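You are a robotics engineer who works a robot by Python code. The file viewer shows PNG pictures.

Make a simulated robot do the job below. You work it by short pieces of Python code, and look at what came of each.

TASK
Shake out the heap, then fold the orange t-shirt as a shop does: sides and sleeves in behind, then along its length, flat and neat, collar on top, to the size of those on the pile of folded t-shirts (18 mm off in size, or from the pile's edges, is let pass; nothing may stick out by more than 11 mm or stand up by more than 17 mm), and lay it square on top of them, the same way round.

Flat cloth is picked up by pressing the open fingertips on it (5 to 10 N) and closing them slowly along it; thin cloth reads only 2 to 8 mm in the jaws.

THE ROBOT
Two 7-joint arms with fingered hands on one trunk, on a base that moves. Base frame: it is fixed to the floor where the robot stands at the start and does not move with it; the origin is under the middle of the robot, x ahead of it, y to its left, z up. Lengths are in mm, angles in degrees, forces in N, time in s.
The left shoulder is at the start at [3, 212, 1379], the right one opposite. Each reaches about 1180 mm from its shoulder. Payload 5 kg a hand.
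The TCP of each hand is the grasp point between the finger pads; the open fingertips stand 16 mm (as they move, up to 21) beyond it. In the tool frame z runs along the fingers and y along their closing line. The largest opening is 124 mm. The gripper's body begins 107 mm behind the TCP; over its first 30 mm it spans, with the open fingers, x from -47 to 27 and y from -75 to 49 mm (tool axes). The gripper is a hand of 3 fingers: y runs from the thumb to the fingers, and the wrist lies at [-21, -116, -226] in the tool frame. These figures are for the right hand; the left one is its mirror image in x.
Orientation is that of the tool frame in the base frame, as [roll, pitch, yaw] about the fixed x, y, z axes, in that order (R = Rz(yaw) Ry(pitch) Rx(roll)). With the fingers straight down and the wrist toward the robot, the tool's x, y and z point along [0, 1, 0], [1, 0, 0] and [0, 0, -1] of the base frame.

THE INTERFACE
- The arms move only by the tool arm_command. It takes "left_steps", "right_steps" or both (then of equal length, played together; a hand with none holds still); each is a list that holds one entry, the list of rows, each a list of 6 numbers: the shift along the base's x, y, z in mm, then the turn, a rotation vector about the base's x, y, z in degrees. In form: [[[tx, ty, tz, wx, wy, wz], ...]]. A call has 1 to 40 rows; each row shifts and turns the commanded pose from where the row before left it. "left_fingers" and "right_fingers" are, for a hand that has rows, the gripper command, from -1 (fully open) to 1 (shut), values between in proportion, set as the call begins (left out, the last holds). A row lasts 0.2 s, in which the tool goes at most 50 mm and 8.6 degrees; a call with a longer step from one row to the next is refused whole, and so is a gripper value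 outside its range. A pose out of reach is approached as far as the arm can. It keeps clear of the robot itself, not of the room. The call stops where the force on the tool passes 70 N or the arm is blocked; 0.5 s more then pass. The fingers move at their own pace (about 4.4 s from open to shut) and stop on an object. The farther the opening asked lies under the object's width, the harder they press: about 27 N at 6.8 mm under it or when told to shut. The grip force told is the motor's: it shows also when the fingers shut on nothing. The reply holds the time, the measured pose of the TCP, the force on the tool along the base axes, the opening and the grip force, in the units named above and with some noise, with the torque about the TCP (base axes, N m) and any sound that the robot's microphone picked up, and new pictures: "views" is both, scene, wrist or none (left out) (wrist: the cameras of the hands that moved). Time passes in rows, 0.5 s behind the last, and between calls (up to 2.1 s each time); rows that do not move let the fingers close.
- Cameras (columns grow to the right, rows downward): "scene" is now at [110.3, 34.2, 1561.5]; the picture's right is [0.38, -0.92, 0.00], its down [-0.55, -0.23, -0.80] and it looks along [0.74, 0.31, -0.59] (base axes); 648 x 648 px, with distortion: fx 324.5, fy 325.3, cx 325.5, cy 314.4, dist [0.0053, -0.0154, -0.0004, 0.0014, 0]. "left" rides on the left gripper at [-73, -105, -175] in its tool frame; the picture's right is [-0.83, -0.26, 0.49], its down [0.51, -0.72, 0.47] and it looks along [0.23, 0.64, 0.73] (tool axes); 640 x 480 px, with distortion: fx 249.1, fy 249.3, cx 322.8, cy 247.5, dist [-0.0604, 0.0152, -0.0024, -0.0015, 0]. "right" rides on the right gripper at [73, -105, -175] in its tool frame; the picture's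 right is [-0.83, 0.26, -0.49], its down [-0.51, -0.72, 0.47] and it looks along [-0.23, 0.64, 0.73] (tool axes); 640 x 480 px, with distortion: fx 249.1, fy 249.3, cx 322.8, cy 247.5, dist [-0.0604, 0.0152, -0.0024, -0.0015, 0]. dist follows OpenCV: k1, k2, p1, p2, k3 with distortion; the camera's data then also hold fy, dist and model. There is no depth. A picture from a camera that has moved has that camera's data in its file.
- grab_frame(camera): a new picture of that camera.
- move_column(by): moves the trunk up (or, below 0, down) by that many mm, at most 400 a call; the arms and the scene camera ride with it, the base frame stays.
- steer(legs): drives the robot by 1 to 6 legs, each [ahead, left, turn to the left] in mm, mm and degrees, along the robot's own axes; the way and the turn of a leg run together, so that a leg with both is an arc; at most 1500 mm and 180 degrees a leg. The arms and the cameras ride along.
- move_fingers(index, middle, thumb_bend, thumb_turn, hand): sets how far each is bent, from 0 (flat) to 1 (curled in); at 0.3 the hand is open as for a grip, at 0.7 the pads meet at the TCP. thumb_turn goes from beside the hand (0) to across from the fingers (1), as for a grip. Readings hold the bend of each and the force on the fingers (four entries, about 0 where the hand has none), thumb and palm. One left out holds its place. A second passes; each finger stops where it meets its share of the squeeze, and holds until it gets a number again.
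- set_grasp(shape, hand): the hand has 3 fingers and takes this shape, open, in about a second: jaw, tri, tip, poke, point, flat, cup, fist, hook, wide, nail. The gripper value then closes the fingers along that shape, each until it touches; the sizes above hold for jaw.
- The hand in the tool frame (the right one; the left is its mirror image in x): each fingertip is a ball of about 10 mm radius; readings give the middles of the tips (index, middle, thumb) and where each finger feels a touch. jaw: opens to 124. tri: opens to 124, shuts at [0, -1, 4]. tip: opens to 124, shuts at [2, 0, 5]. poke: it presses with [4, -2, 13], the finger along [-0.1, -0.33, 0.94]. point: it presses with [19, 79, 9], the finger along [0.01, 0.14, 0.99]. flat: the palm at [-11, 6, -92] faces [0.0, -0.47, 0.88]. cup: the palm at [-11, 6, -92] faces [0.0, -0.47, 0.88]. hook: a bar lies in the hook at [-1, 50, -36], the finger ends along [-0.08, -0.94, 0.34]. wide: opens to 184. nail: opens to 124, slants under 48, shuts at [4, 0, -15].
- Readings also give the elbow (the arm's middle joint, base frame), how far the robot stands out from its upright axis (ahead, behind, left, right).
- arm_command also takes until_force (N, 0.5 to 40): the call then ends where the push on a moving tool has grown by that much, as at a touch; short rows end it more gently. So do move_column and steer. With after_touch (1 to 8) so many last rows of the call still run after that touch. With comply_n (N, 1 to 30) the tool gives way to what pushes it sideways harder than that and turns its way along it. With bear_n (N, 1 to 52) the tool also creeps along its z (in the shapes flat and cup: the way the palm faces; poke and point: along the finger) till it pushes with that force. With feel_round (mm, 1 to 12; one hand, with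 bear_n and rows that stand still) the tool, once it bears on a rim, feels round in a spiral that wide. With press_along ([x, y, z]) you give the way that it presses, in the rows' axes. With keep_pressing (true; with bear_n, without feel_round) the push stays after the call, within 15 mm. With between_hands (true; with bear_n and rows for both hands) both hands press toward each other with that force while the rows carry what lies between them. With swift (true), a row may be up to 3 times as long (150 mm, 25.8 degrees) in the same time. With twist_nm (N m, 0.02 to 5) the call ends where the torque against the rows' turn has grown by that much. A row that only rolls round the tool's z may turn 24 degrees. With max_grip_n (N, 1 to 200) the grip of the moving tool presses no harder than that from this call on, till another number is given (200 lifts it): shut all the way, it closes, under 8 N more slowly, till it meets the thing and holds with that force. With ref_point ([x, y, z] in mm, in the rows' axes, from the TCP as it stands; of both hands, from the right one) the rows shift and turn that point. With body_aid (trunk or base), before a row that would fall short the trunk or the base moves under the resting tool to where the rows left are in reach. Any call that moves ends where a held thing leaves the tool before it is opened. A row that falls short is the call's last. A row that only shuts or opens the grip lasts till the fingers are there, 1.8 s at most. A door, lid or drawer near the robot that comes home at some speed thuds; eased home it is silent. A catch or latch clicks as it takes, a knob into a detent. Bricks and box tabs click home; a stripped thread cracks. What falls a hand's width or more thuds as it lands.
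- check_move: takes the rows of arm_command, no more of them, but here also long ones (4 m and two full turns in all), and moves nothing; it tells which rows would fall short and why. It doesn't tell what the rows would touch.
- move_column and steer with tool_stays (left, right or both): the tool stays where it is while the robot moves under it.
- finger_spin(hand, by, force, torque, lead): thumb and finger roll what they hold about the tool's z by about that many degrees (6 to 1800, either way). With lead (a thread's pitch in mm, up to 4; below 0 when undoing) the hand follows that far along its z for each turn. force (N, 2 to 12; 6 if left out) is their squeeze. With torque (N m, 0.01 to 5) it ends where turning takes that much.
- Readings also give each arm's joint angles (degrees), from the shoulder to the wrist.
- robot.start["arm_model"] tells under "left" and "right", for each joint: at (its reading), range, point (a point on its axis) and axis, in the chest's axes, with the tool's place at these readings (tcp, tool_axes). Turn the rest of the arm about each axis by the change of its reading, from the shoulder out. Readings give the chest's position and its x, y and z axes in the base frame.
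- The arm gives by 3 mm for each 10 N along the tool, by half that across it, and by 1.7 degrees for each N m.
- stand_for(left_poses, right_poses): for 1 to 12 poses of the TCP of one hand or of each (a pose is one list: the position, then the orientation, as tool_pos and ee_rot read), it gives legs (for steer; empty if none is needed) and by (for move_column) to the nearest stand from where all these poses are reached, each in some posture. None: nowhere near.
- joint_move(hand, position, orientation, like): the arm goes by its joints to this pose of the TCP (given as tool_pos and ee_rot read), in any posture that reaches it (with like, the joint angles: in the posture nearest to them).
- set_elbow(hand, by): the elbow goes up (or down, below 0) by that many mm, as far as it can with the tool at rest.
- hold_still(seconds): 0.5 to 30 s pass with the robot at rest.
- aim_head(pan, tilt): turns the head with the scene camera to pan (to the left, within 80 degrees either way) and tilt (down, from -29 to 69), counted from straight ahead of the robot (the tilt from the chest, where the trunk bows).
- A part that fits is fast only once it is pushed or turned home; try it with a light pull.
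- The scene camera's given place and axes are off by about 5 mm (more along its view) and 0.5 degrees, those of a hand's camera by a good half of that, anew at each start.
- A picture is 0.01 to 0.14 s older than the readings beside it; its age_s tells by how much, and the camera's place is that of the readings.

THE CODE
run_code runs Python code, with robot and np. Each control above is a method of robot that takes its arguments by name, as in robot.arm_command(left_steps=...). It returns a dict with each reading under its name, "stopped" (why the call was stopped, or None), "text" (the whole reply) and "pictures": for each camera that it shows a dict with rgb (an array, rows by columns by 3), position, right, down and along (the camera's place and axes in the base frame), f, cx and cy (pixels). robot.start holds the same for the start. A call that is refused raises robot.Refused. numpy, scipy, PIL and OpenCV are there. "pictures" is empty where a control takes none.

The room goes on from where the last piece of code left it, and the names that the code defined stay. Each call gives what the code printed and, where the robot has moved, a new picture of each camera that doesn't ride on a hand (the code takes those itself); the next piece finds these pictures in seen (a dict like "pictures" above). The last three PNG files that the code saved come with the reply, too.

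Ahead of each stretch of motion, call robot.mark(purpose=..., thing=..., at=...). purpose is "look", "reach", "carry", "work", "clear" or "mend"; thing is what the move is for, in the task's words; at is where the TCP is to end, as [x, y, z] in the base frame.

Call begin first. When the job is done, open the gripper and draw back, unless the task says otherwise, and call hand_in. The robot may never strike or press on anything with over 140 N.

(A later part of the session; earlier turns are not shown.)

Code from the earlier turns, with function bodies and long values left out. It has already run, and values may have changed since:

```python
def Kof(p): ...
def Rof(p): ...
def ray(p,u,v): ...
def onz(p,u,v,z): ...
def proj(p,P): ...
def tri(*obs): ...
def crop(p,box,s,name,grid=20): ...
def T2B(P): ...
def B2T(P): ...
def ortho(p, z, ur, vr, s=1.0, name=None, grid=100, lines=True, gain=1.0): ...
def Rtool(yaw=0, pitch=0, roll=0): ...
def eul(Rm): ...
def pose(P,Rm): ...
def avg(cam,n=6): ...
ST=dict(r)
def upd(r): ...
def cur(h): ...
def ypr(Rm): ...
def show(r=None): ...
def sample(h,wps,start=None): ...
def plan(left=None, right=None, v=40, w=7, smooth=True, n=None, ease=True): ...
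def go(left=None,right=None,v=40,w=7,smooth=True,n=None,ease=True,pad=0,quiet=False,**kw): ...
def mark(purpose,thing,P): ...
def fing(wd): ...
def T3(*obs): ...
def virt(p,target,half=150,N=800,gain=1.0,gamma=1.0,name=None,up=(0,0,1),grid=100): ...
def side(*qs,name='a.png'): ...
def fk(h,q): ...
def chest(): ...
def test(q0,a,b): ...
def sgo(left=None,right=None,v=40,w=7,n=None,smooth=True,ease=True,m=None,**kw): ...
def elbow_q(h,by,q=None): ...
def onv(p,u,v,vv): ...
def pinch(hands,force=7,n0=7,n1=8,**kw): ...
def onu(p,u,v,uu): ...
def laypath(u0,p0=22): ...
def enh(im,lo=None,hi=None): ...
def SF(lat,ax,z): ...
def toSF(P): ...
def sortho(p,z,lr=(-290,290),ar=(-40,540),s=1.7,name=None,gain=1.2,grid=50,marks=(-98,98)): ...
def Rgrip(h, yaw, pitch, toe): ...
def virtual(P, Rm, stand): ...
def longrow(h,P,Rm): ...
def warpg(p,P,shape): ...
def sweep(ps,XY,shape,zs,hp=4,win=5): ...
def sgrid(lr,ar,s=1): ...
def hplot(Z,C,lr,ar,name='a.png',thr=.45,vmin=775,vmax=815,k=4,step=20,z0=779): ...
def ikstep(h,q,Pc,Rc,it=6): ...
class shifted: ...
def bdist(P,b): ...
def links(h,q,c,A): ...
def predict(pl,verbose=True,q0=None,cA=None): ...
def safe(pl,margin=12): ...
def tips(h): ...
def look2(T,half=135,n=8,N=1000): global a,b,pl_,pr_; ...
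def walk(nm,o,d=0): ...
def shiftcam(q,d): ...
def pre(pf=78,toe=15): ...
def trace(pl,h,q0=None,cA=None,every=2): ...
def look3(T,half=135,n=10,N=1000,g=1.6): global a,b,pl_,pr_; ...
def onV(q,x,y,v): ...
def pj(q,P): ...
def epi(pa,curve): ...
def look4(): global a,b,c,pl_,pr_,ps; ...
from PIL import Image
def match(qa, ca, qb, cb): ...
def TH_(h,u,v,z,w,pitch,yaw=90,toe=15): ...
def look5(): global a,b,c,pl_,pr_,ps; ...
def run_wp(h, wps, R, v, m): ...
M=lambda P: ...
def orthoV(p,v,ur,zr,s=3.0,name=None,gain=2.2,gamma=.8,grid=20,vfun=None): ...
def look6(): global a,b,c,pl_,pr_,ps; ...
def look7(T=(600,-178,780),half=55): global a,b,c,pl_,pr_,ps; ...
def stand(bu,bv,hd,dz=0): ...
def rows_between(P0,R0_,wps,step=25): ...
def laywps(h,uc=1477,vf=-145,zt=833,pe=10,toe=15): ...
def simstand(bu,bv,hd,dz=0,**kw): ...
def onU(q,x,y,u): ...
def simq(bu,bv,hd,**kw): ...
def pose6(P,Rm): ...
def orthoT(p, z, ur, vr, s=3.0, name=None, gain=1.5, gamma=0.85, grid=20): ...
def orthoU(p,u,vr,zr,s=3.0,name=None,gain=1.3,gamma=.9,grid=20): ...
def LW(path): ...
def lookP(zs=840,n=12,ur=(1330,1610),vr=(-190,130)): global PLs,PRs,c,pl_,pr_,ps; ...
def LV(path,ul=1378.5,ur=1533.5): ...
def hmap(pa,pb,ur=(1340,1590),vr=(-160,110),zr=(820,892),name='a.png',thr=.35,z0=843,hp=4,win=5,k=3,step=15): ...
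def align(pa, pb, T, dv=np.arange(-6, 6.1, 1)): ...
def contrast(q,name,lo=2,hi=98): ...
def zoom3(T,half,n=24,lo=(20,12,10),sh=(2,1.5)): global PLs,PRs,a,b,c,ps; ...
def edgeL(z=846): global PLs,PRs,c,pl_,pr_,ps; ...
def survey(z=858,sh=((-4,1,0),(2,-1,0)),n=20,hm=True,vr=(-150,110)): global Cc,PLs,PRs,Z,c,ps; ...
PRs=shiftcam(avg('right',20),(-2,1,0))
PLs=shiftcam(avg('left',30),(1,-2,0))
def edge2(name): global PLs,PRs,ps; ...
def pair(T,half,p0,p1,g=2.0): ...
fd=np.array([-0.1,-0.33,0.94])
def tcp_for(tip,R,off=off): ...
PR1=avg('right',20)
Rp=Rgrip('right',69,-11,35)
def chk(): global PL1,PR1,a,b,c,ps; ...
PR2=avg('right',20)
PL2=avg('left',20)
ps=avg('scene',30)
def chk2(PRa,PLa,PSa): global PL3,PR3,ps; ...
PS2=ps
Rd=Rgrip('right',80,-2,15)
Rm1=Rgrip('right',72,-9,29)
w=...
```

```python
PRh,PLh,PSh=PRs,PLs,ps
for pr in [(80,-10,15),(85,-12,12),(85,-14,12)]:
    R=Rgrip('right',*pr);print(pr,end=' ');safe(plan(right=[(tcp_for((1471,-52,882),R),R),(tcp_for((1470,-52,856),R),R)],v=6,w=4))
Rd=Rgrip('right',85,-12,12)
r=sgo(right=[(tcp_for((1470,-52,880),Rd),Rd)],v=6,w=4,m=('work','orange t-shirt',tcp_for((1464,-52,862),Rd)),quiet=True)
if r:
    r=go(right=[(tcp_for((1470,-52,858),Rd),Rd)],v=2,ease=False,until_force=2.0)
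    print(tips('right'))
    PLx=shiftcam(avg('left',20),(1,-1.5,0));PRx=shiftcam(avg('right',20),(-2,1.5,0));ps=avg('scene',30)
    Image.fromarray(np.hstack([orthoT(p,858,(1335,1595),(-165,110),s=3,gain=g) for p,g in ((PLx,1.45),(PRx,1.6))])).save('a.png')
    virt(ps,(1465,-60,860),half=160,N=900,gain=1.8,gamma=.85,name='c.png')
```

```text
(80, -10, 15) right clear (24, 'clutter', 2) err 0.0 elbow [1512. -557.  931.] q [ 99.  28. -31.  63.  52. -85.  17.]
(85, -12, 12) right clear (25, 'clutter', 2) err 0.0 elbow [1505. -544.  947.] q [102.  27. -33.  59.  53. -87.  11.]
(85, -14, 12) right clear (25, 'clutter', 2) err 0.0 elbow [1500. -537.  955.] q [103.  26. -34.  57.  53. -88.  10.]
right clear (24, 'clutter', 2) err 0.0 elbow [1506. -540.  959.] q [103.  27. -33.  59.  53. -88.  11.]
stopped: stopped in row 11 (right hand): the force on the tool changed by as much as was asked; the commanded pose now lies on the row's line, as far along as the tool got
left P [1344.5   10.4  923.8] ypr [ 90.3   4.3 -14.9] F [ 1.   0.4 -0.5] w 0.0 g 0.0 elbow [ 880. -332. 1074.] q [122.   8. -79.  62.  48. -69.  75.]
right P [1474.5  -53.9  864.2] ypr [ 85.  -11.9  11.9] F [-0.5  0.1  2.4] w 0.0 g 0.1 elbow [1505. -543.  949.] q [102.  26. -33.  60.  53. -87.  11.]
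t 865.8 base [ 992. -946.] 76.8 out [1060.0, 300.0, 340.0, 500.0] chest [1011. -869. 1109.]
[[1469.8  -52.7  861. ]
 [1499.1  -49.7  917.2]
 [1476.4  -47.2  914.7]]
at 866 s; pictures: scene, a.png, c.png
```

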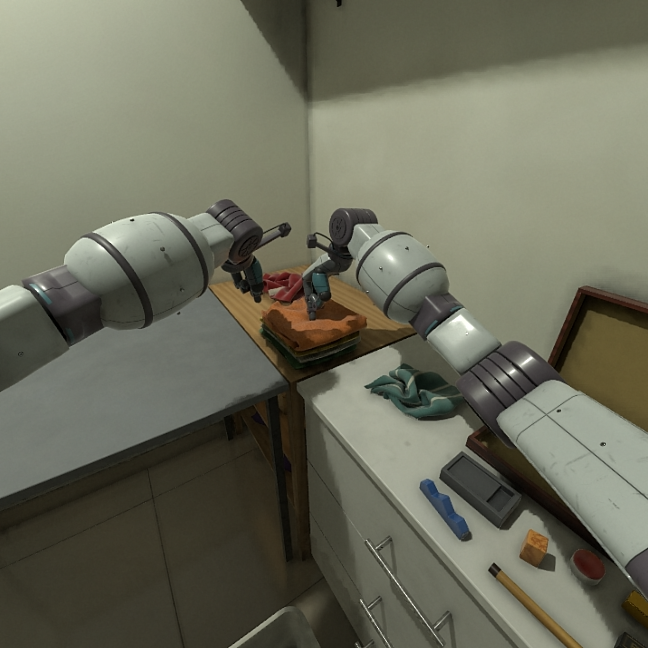

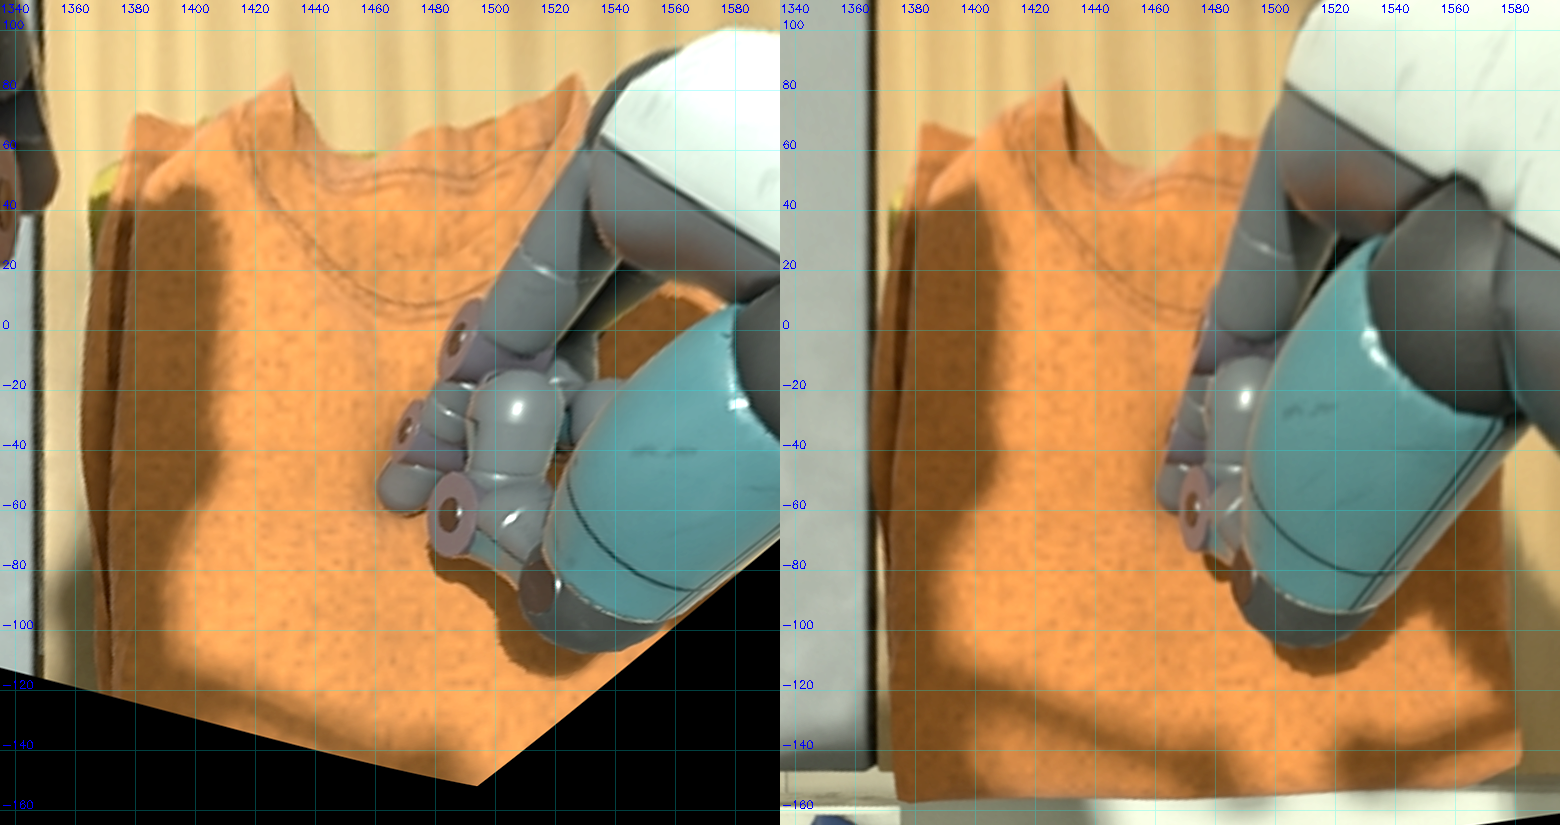

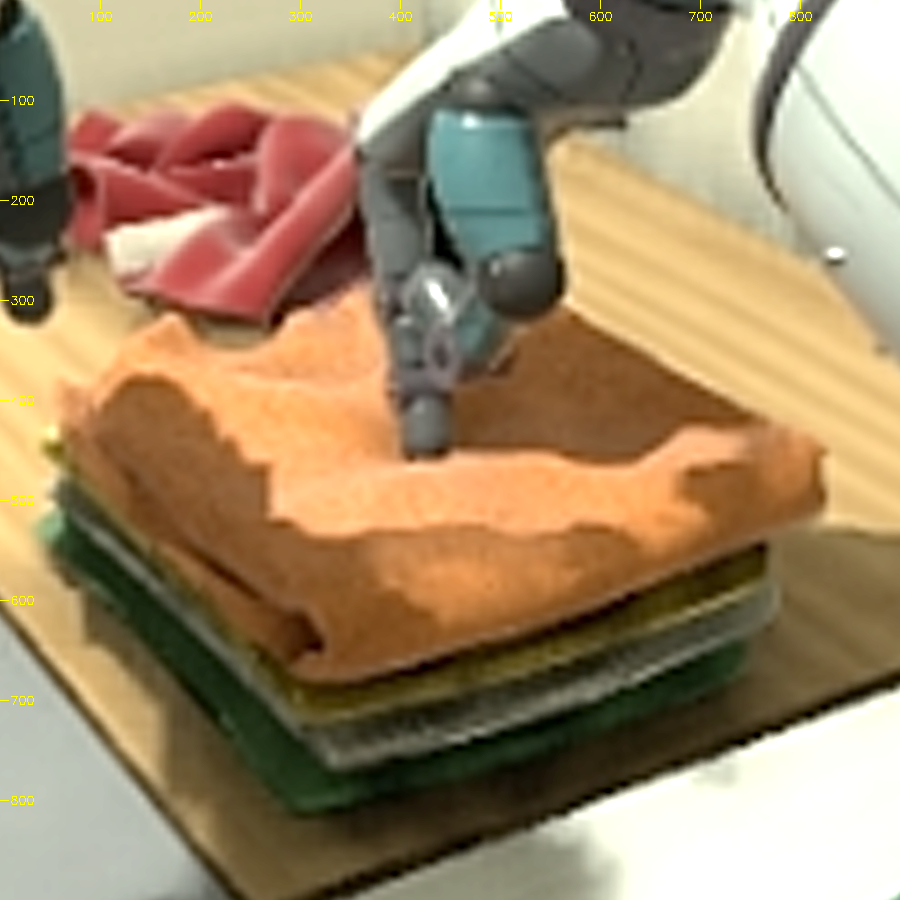

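```python
PLa,PRa,PSa=PLx,PRx,ps
P,_=cur('right')
r=go(right=[(P+np.array([-5.5,0,0]),Rd)],v=1.5,ease=False,pad=1)
print(tips('right'))
def chk3():
    global PLx,PRx,ps
    PLx=shiftcam(avg('left',20),(1,-1.5,0));PRx=shiftcam(avg('right',20),(-2,1.5,0));ps=avg('scene',40)
    Image.fromarray(np.hstack([orthoT(p,858,(1335,1595),(-165,110),s=3,gain=1.6) for p in (PRa,PRx)])).save('a.png')
    Image.fromarray(np.hstack([orthoT(p,846,(1340,1480),(-125,110),s=4,gain=1.5) for p in (PLa,PLx)])).save('b.png')
    Image.fromarray(np.vstack([np.hstack([virt(p,T,half=60,N=450,gain=2,gamma=.8)['im'] for p in (PSh,PSa,ps)]) for T in ((1390,-150,845),(1550,-140,850))])).save('c.png')
chk3()
```

```text
stopped: None
left P [1344.6   10.3  923.8] ypr [ 90.3   4.3 -14.9] F [ 0.7  0.4 -0.7] w 0.0 g 0.1 elbow [ 880. -332. 1074.] q [122.   8. -79.  62.  48. -69.  75.]
right P [1469.7  -53.2  863.1] ypr [ 85.  -11.9  11.9] F [ 0.1 -0.2  1.8] w 0.0 g 0.0 elbow [1503. -542.  947.] q [102.  26. -33.  60.  52. -87.  11.]
t 867.0 base [ 992. -946.] 76.8 out [1060.0, 300.0, 340.0, 500.0] chest [1011. -869. 1109.]
[[1465.   -52.   859.9]
 [1494.3  -48.9  916.1]
 [1471.6  -46.5  913.6]]
at 869 s; pictures: scene, a.png, b.png, c.png
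```

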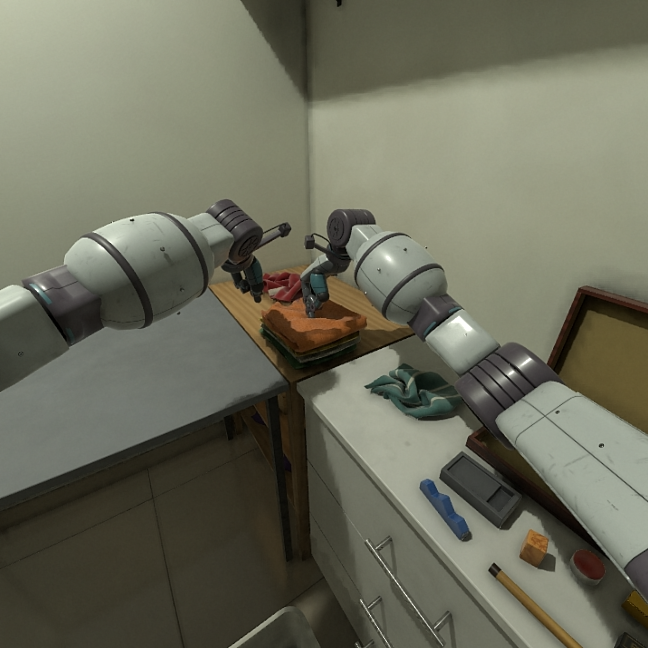

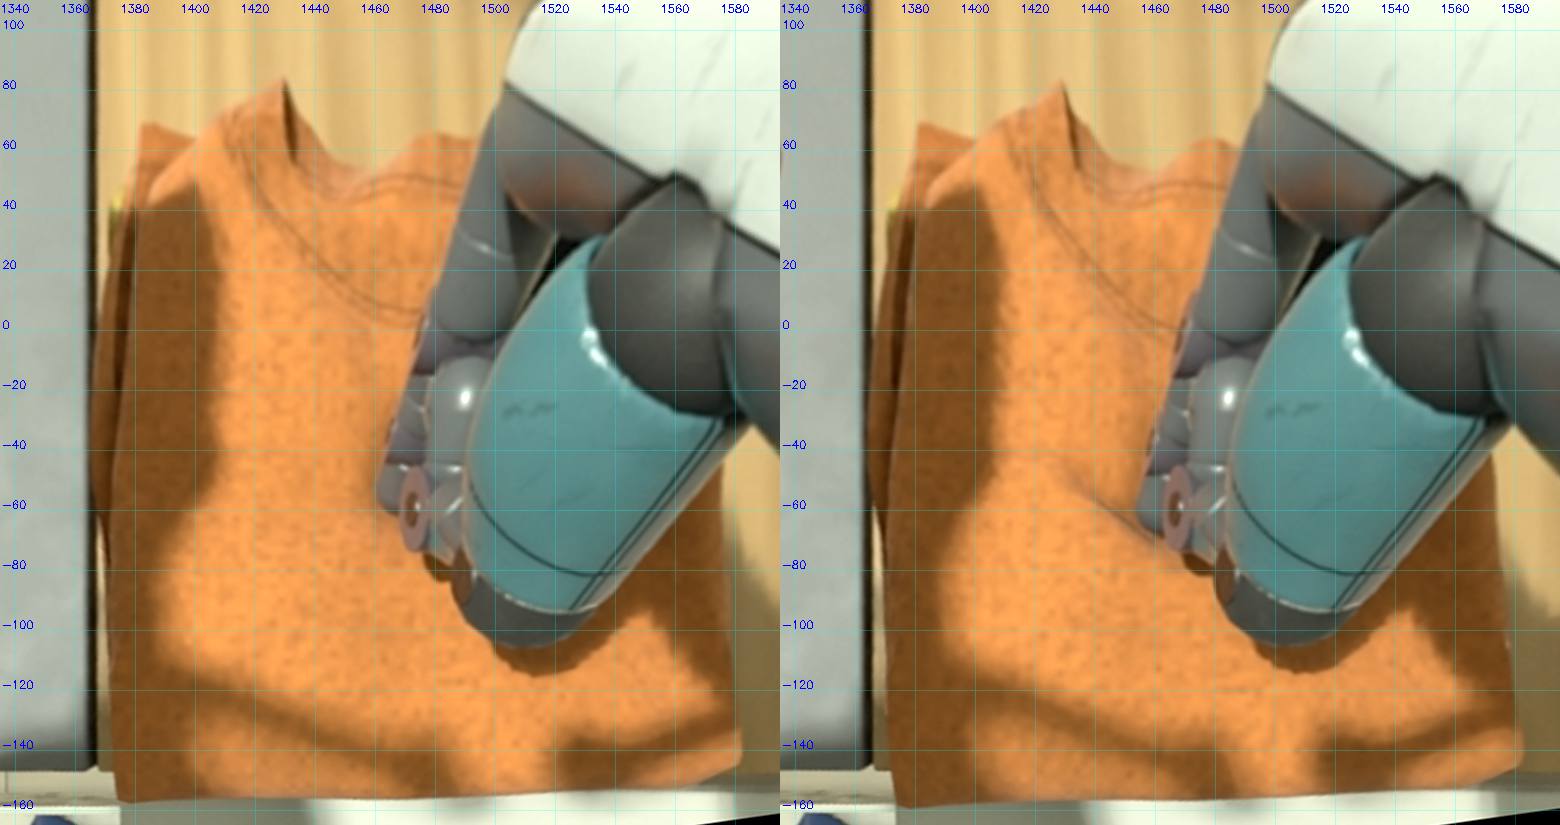

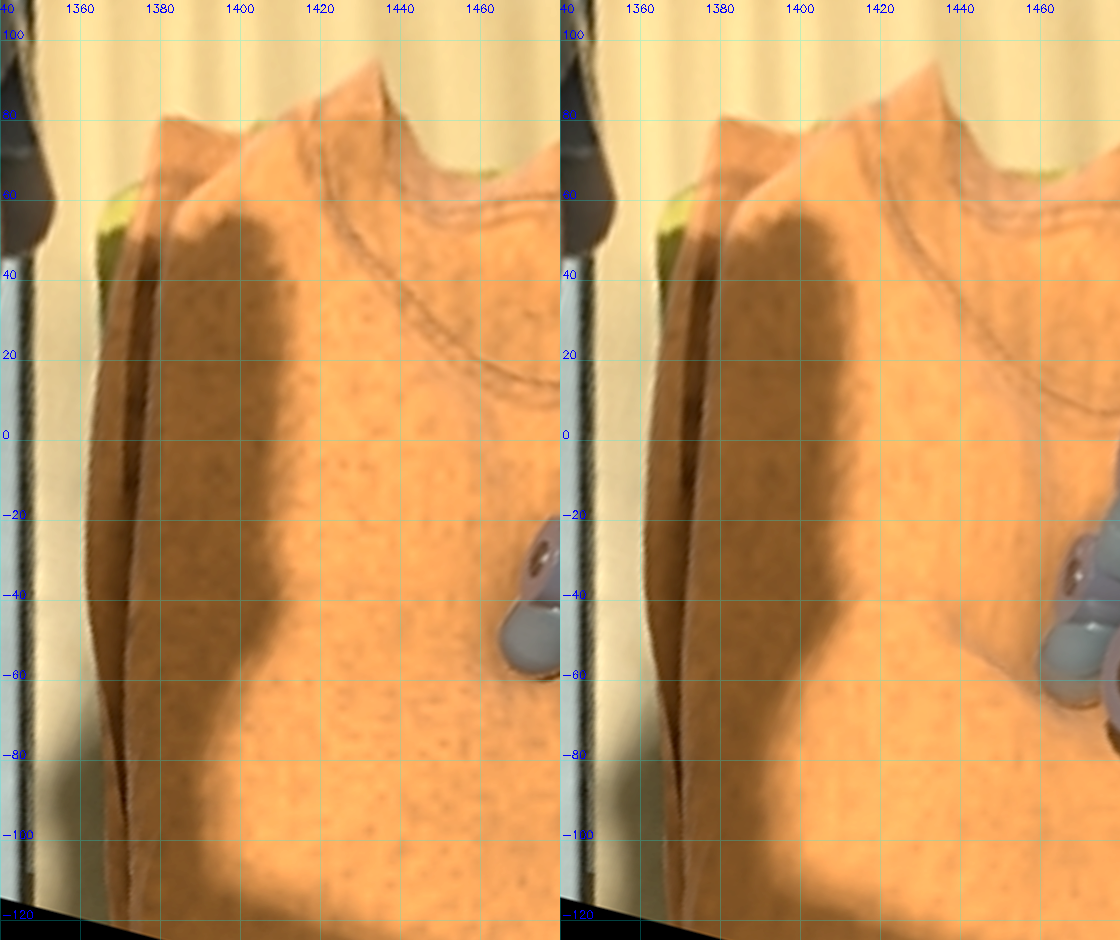

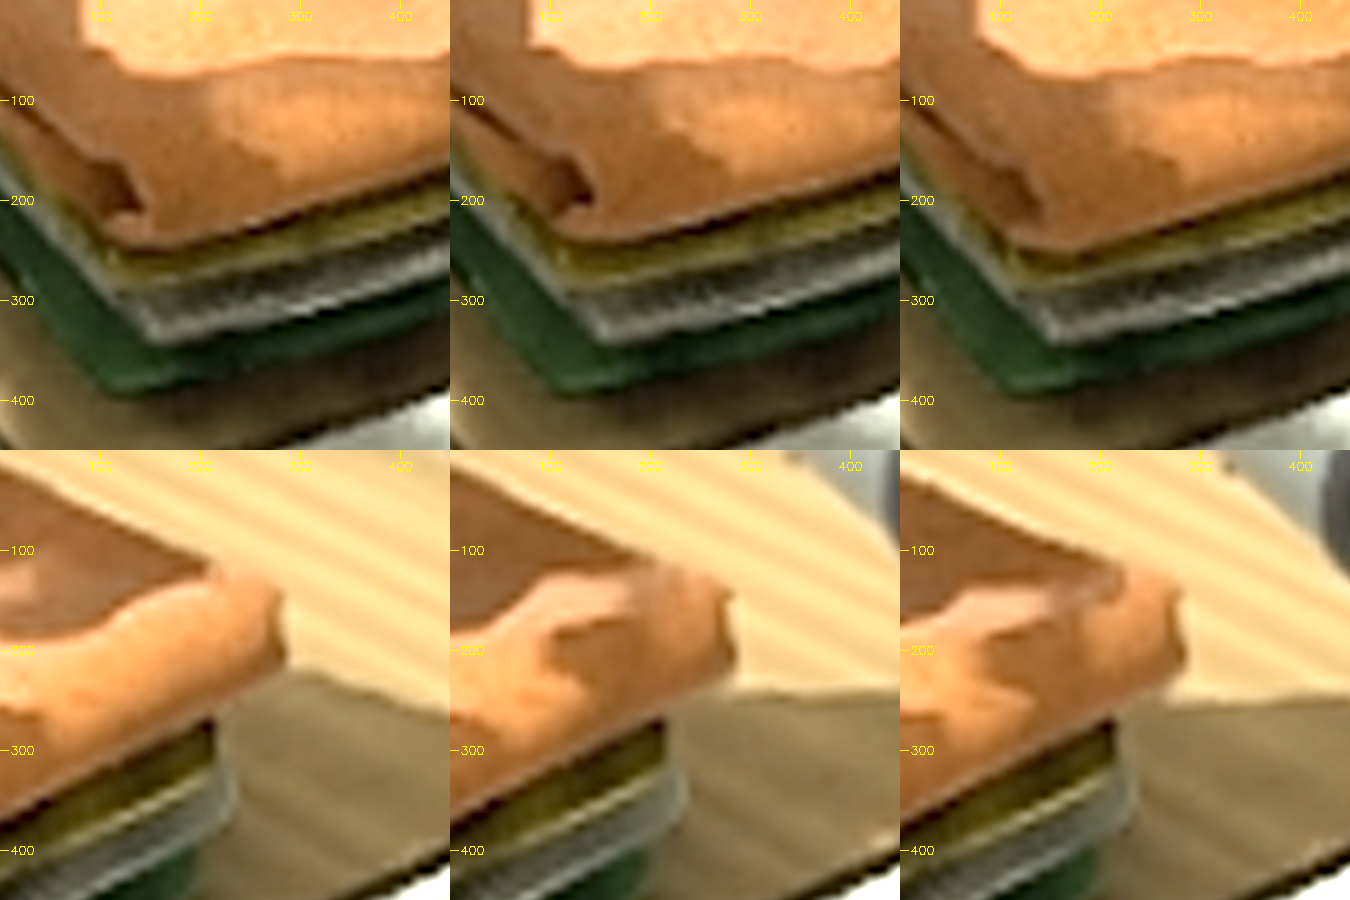

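```python
g=robot.grab_frame(camera='left');print([k for k in g.keys()][:60])
print({k:v for k,v in ST.items() if k.startswith('right_') and ('finger' in k or 'touch' in k or 'bend' in k)})
PLx=shiftcam(avg('left',20),(1,-1.5,0));PRx=shiftcam(avg('right',20),(-2,1.5,0));ps=avg('scene',30)
Image.fromarray(np.hstack([orthoT(p,858,(1335,1595),(-165,110),s=3,gain=g) for p,g in ((PLx,1.45),(PRx,1.6))])).save('a.png')
Image.fromarray(np.hstack([virt(p,(1475,-50,870),half=70,N=700,gain=1.5)['im'] for p in (PLa,PLx)])).save('b.png')
virt(ps,(1465,-60,860),half=160,N=900,gain=1.8,gamma=.85,name='c.png');
```

```text
['stopped', 'text', 'taken', 'pictures']
{'right_bend': [0.71, 0.93, 1.0, 1.0], 'right_finger forces': [0.1, 0.0, 0.0, 0.0, 0.0, 0.1], 'right_fingertips': [[4.0, 1.5, 3.9], [-12.7, -4.7, -57.0], [9.1, -3.7, -50.0]], 'right_touch': [[11.1, -1.9, 8.9], None, None]}
at 869 s; pictures: a.png, b.png, c.png
```

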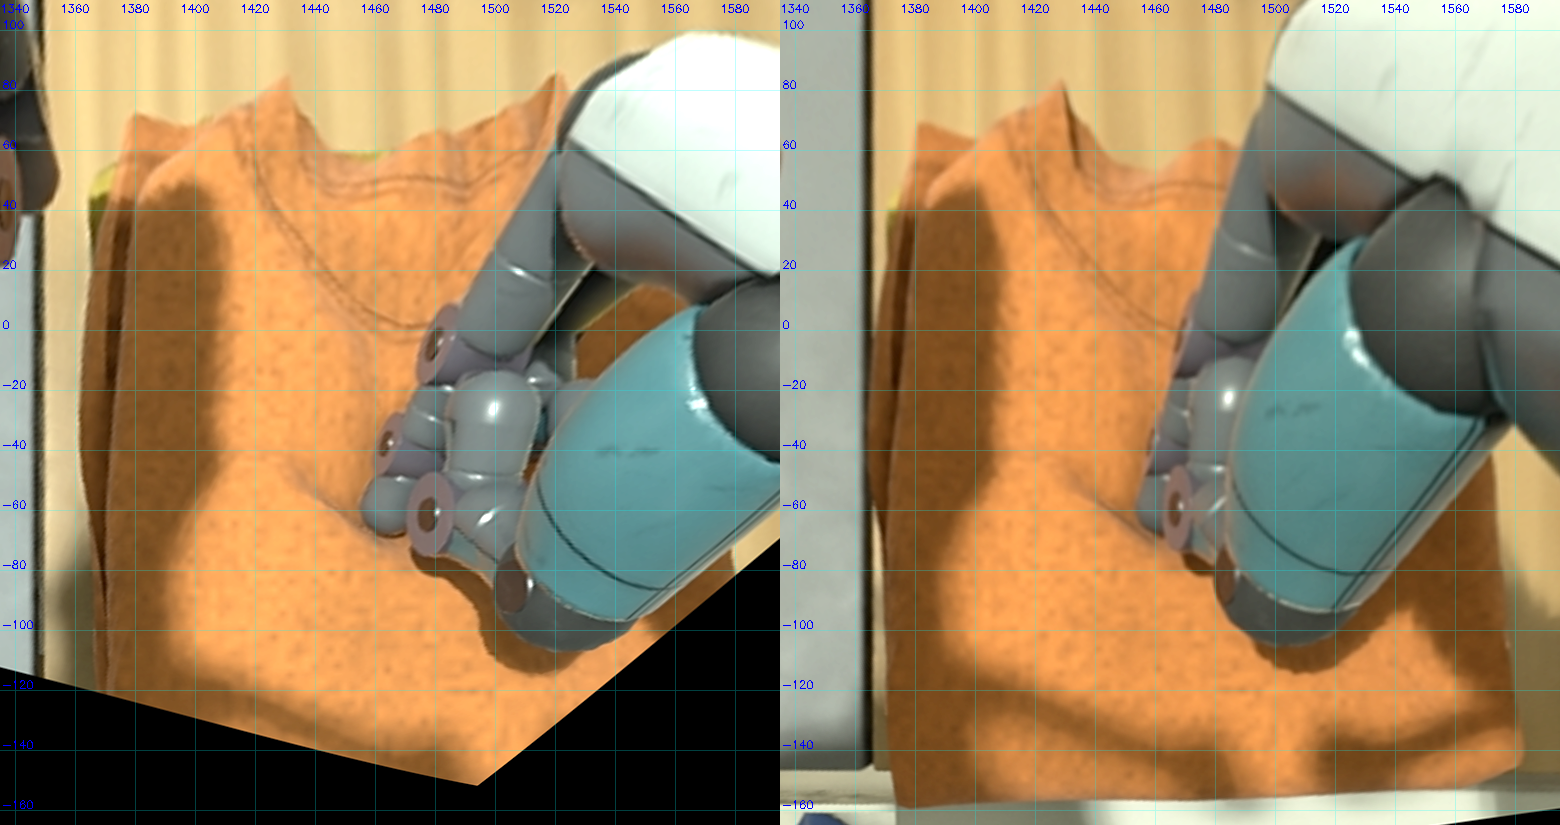

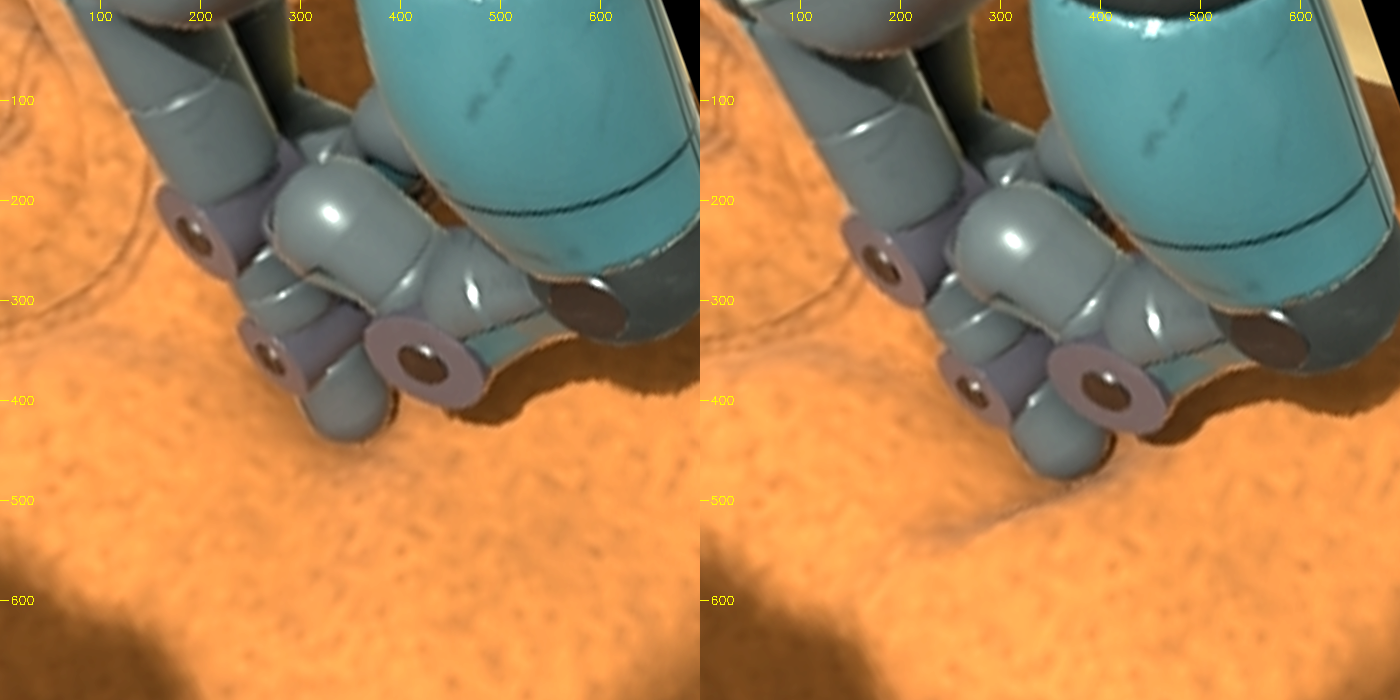

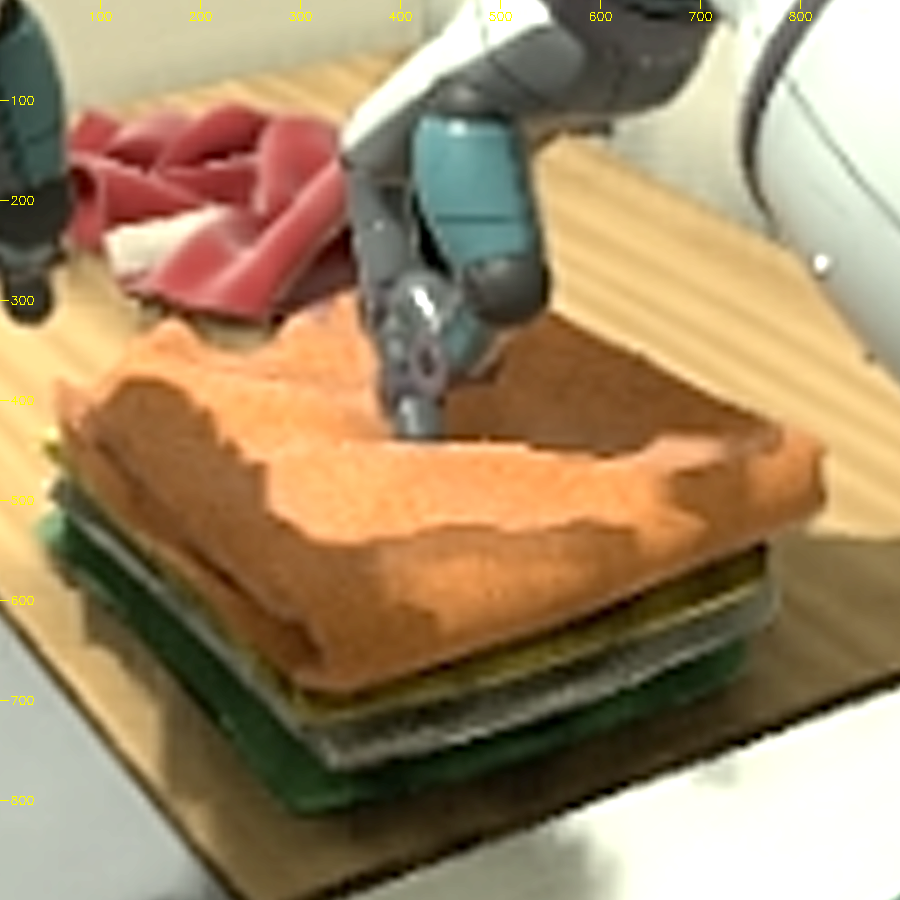

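```python
P,_=cur('right')
mark('mend','orange t-shirt',P+np.array([2,6,4]))
r=go(right=[(P+np.array([1.5,5,3.5]),Rd)],v=1.2,ease=False,pad=2)
print(tips('right'),{k:v for k,v in ST.items() if k.startswith('right_') and ('finger' in k or 'touch' in k or 'bend' in k)})
PLy=shiftcam(avg('left',20),(1,-1.5,0));PRy=shiftcam(avg('right',20),(-2,1.5,0));ps=avg('scene',30)
Image.fromarray(np.hstack([orthoT(p,858,(1335,1595),(-165,110),s=3,gain=g) for p,g in ((PLy,1.45),(PRy,1.6))])).save('a.png')
Image.fromarray(np.hstack([virt(p,(1475,-50,870),half=70,N=700,gain=1.5)['im'] for p in (PLx,PLy)])).save('b.png')
virt(ps,(1465,-60,860),half=160,N=900,gain=1.8,gamma=.85,name='c.png');
```

```text
stopped: None
left P [1344.6   10.4  923.7] ypr [ 90.3   4.3 -14.9] F [ 0.8  0.4 -0.6] w 0.0 g 0.1 elbow [ 880. -332. 1074.] q [122.   8. -79.  62.  48. -69.  75.]
right P [1471.6  -48.7  866.5] ypr [ 85.  -11.9  11.9] F [-0.7 -0.5  0.5] w 0.0 g 0.1 elbow [1500. -538.  952.] q [102.  26. -33.  58.  52. -87.  10.]
t 870.4 base [ 992. -946.] 76.8 out [1060.0, 300.0, 340.0, 490.0] chest [1011. -869. 1109.]
[[1464.9  -47.8  863.1]
 [1496.2  -44.4  919.5]
 [1474.1  -43.5  917.4]] {'right_bend': [0.71, 0.93, 1.0, 1.0], 'right_finger forces': [0.1, 0.1, 0.1, 0.0, 0.0, 0.0], 'right_fingertips': [[5.9, 1.0, 4.6], [-12.7, -4.7, -57.0], [8.4, -5.3, -50.2]], 'right_touch': [[11.1, -1.9, 8.9], None, None]}
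at 870 s; pictures: scene, a.png, b.png, c.png
```

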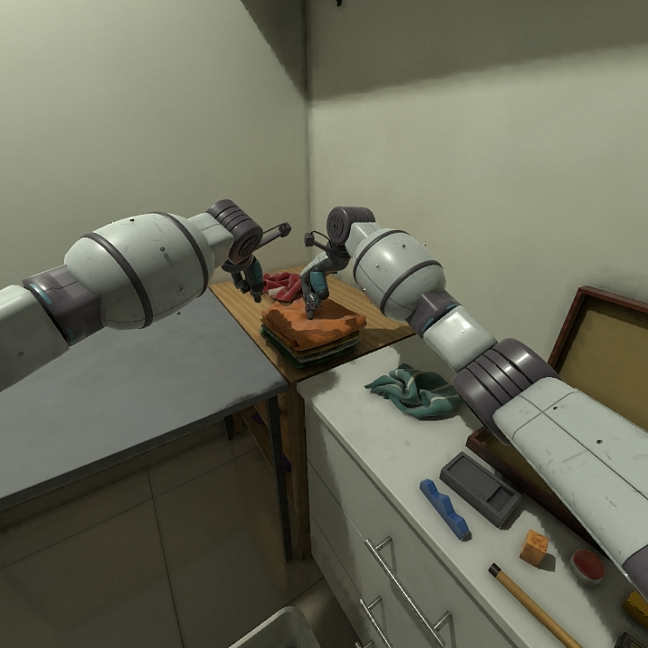

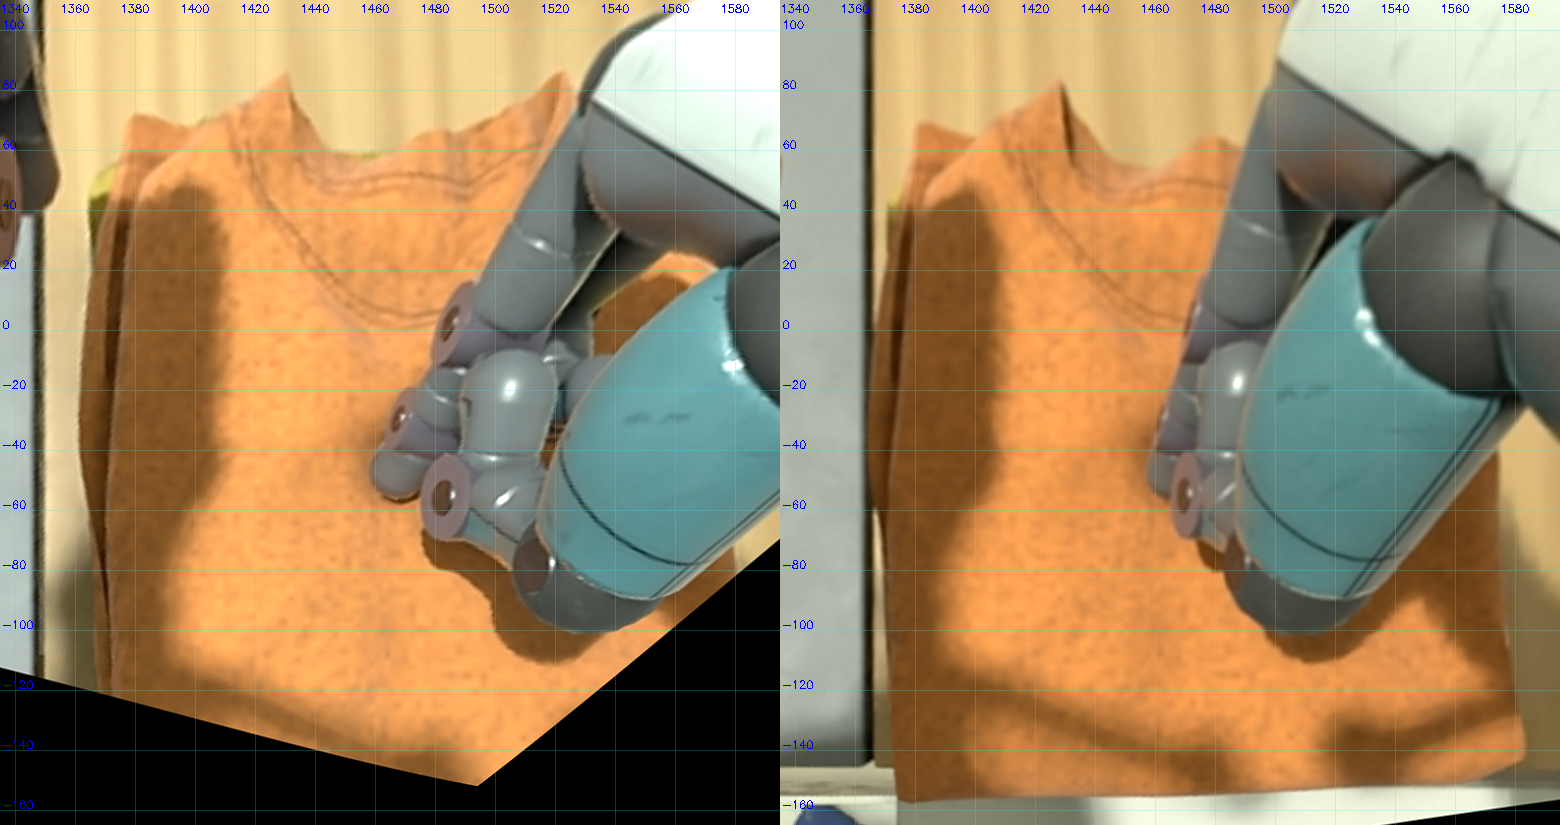

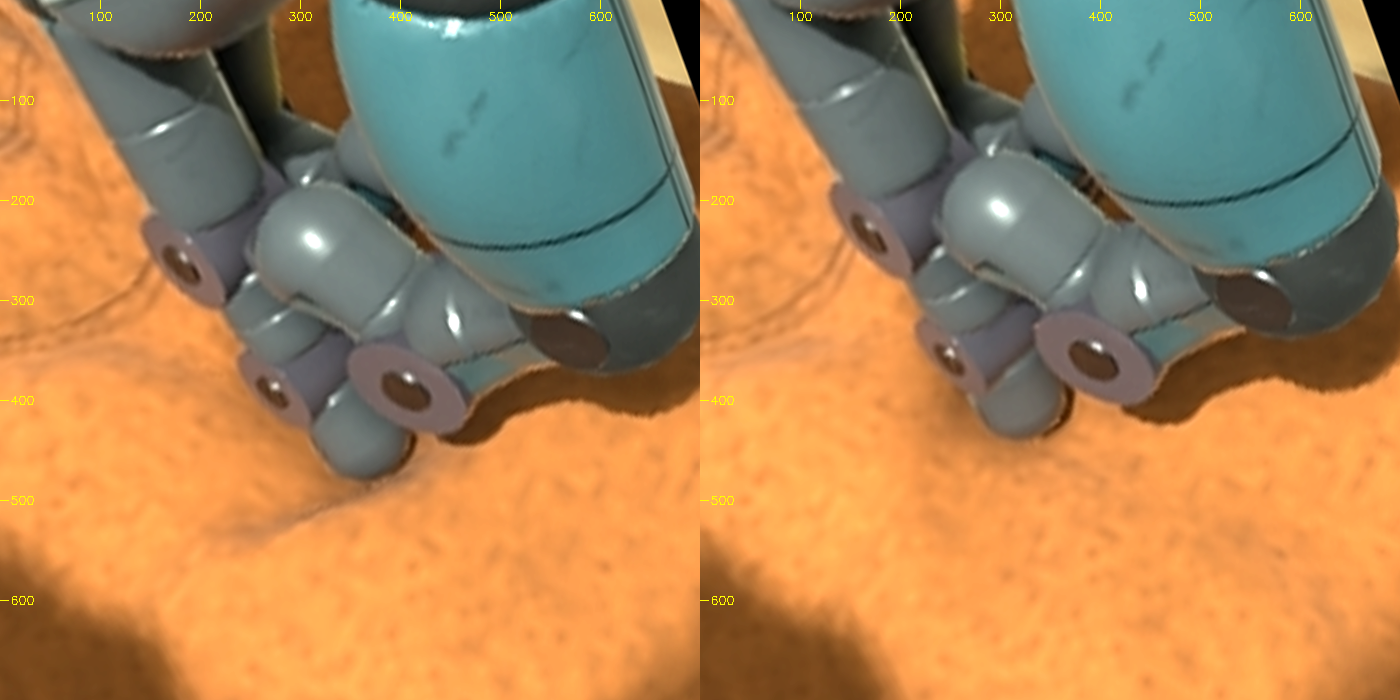

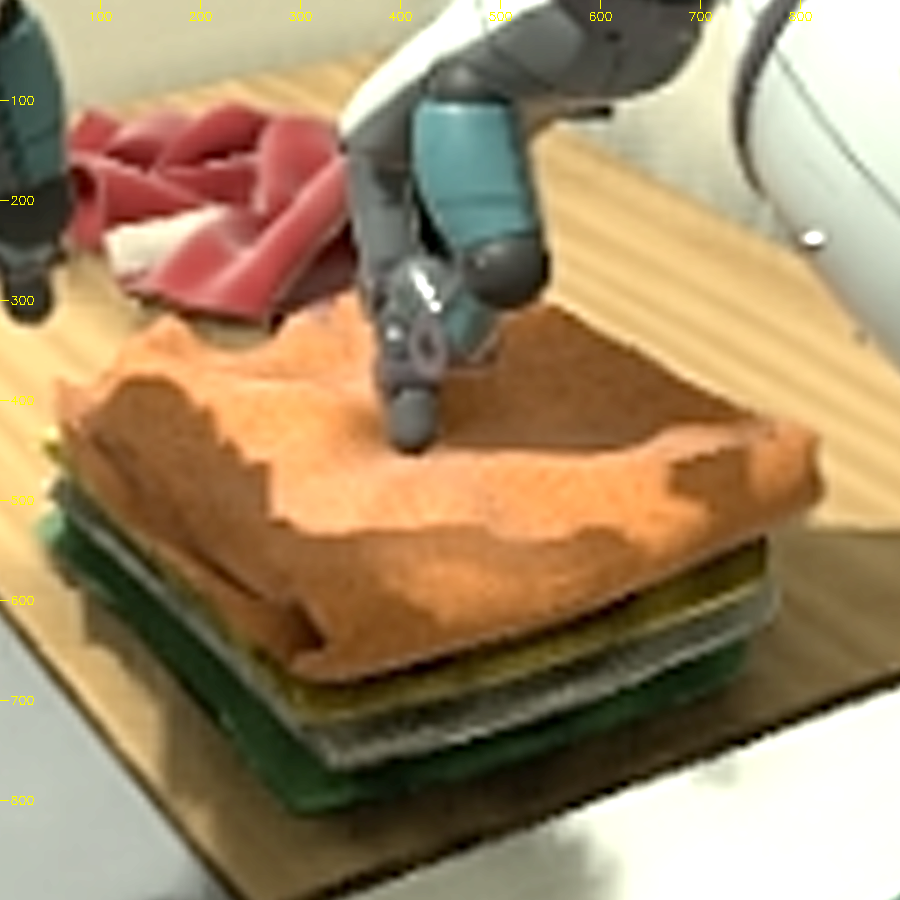

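```python
P,_=cur('right')
Re=Rgrip('right',88,-14,12)
for T in [(1560,-150,960),(1560,-165,985),(1550,-170,1000)]:
    w=[(P+np.array([0,0,22]),Rd),((1500,-75,925),Rd),(T,Re)]
    print(T,'cam',(np.array(T)+B2T(Re@np.array([73,-105,-175]))).round(),end=' ');safe(plan(right=w,v=22,w=5))
```

```text
(1560, -150, 960) cam [1523. -206. 1166.] right clear (41, 'lid', 4) err 0.0 elbow [1570. -593.  979.] q [104.  36. -28.  68.  60. -99.   7.]
(1560, -165, 985) cam [1523. -221. 1191.] right clear (32, 'lid', 4) err 0.0 elbow [1585. -605.  995.] q [ 106.   39.  -31.   70.   64. -100.    9.]
(1550, -170, 1000) cam [1513. -226. 1206.] right clear (35, 'lid', 4) err 0.0 elbow [1591. -609. 1006.] q [ 107.   40.  -34.   72.   66. -100.   12.]
at 870 s; pictures: scene
```

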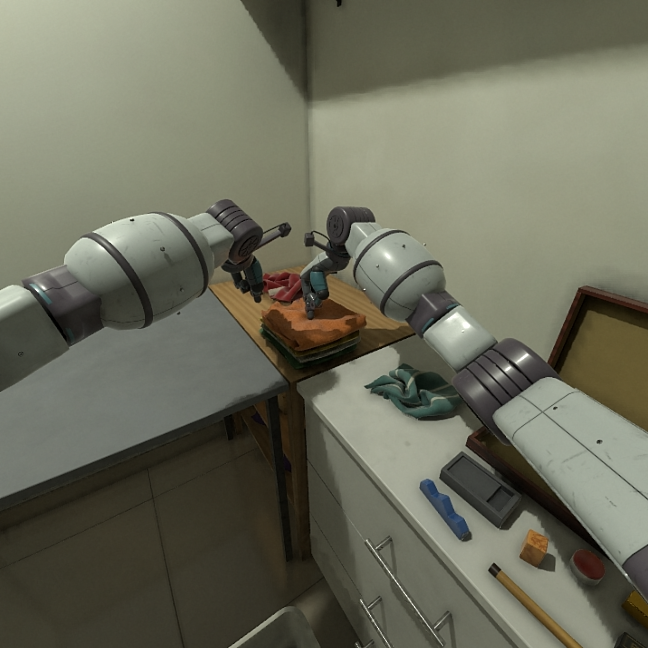

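```python
print([ (j['range']) for j in robot.start['arm_model']['right']['joints']] if 'joints' in robot.start['arm_model']['right'] else robot.start['arm_model']['right'].keys())
off=np.array([4.0,1.5,3.9]);P,_=cur('right');out=[]
for yaw in (60,75,90,105):
  for pitch in (-12,-20,-28):
    for toe in (5,15,25):
        R=Rgrip('right',yaw,pitch,toe)
        w=[(P+np.array([0,0,22]),Rd),(tcp_for((1590,-125,900),R),R),(tcp_for((1598,-140,855),R),R),(tcp_for((1580,-140,855),R),R)]
        res=predict(plan(right=w,v=25,w=6),verbose=False)['right']
        out.append((res[0][0],res[0][1],round(res[1],1),yaw,pitch,toe,res[2].round().tolist(),res[3].round().tolist()))
for o in sorted(out,key=lambda o:-o[0])[:14]: print(o)
```

```text
dict_keys(['at', 'range', 'point', 'axis', 'slides', 'tcp', 'tool_axes'])
(54, 'clutter', np.float64(0.0), 75, -28, 5, [107.0, 34.0, -42.0, 54.0, 56.0, -99.0, 12.0], [1551.0, -569.0, 991.0])
(54, 'clutter', np.float64(0.0), 90, -28, 5, [108.0, 32.0, -42.0, 50.0, 58.0, -99.0, -4.0], [1541.0, -557.0, 998.0])
(54, 'lid', np.float64(0.0), 105, -20, 5, [104.0, 33.0, -35.0, 56.0, 59.0, -96.0, -18.0], [1549.0, -573.0, 973.0])
(54, 'clutter', np.float64(0.0), 105, -28, 5, [110.0, 31.0, -44.0, 47.0, 61.0, -99.0, -19.0], [1534.0, -547.0, 1010.0])
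(49, 'rwall', np.float64(0.0), 105, -28, 15, [112.0, 29.0, -43.0, 37.0, 65.0, -100.0, -19.0], [1523.0, -534.0, 1025.0])
(48, 'lid', np.float64(0.0), 60, -28, 5, [106.0, 36.0, -43.0, 58.0, 56.0, -99.0, 29.0], [1563.0, -582.0, 988.0])
(48, 'lid', np.float64(0.0), 90, -20, 5, [102.0, 35.0, -34.0, 60.0, 55.0, -96.0, -2.0], [1557.0, -585.0, 962.0])
(47, 'rwall', np.float64(0.0), 90, -28, 15, [108.0, 32.0, -38.0, 45.0, 62.0, -99.0, -2.0], [1540.0, -555.0, 999.0])
(46, 'lid', np.float64(0.0), 75, -20, 5, [100.0, 36.0, -33.0, 64.0, 51.0, -96.0, 14.0], [1561.0, -594.0, 953.0])
(42, 'lid', np.float64(0.0), 75, -28, 15, [104.0, 34.0, -34.0, 52.0, 58.0, -99.0, 15.0], [1552.0, -575.0, 975.0])
(40, 'rwall', np.float64(0.0), 105, -20, 15, [106.0, 32.0, -32.0, 47.0, 63.0, -98.0, -18.0], [1540.0, -561.0, 983.0])
(39, 'clutter', np.float64(0.0), 60, -20, 5, [99.0, 36.0, -33.0, 67.0, 47.0, -98.0, 30.0], [1563.0, -601.0, 944.0])
(35, 'lid', np.float64(0.0), 90, -20, 15, [102.0, 34.0, -30.0, 55.0, 60.0, -96.0, -1.0], [1554.0, -583.0, 961.0])
(32, 'lid', np.float64(0.0), 60, -28, 15, [101.0, 35.0, -31.0, 59.0, 55.0, -99.0, 31.0], [1561.0, -593.0, 956.0])
at 870 s; pictures: none, as the robot has not moved
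```

```python
P,_=cur('right');Re=Rgrip('right',88,-18,12)
w=[(P+np.array([0,2,24]),Rd),(tcp_for((1510,-75,908),Rd),Rd),(tcp_for((1596,-132,898),Re),Re),(tcp_for((1603,-141,868),Re),Re),(tcp_for((1599,-141,851),Re),Re)]
r=sgo(right=w,v=18,w=5,m=('reach','orange t-shirt',w[-1][0]))
print(tips('right'),ST['right_fingertips'])
survey(z=858,sh=((-2,1.5,0),(1,-1.5,0)),vr=(-165,110))
PLa,PRa,PSa=PLs,PRs,ps
print(B2T(np.array(PRs['position'])))
```

```text
right clear (29, 'lid', 4) err 0.0 elbow [1562. -594.  957.] q [101.  36. -30.  57.  59. -94.  -1.]
stopped: None
left P [1344.5   10.6  923.5] ypr [ 90.3   4.3 -14.9] F [ 1.1  0.4 -0.5] w 0.0 g 0.1 elbow [ 880. -332. 1074.] q [122.   8. -79.  62.  48. -69.  75.]
right P [1602.7 -141.1  853.7] ypr [ 88.  -18.2  12.3] F [-0.4  0.1  0.2] w 0.0 g 0.1 elbow [1562. -594.  957.] q [101.  36. -30.  57.  58. -94.  -1.]
t 873.8 base [ 992. -946.] 76.9 out [1060.0, 300.0, 340.0, 580.0] chest [1011. -869. 1109.]
[[1595.9 -141.   850.3]
 [1627.6 -129.9  905.5]
 [1605.5 -130.4  903.6]] [[5.9, 1.0, 4.6], [-12.7, -4.7, -57.0], [8.4, -5.3, -50.2]]
[0.38 0.38 0.4  0.45 0.57 0.67 0.66]
[1565.1947885  -179.72194924 1063.3       ]
at 874 s; pictures: scene, a.png, b.png, c.png
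```

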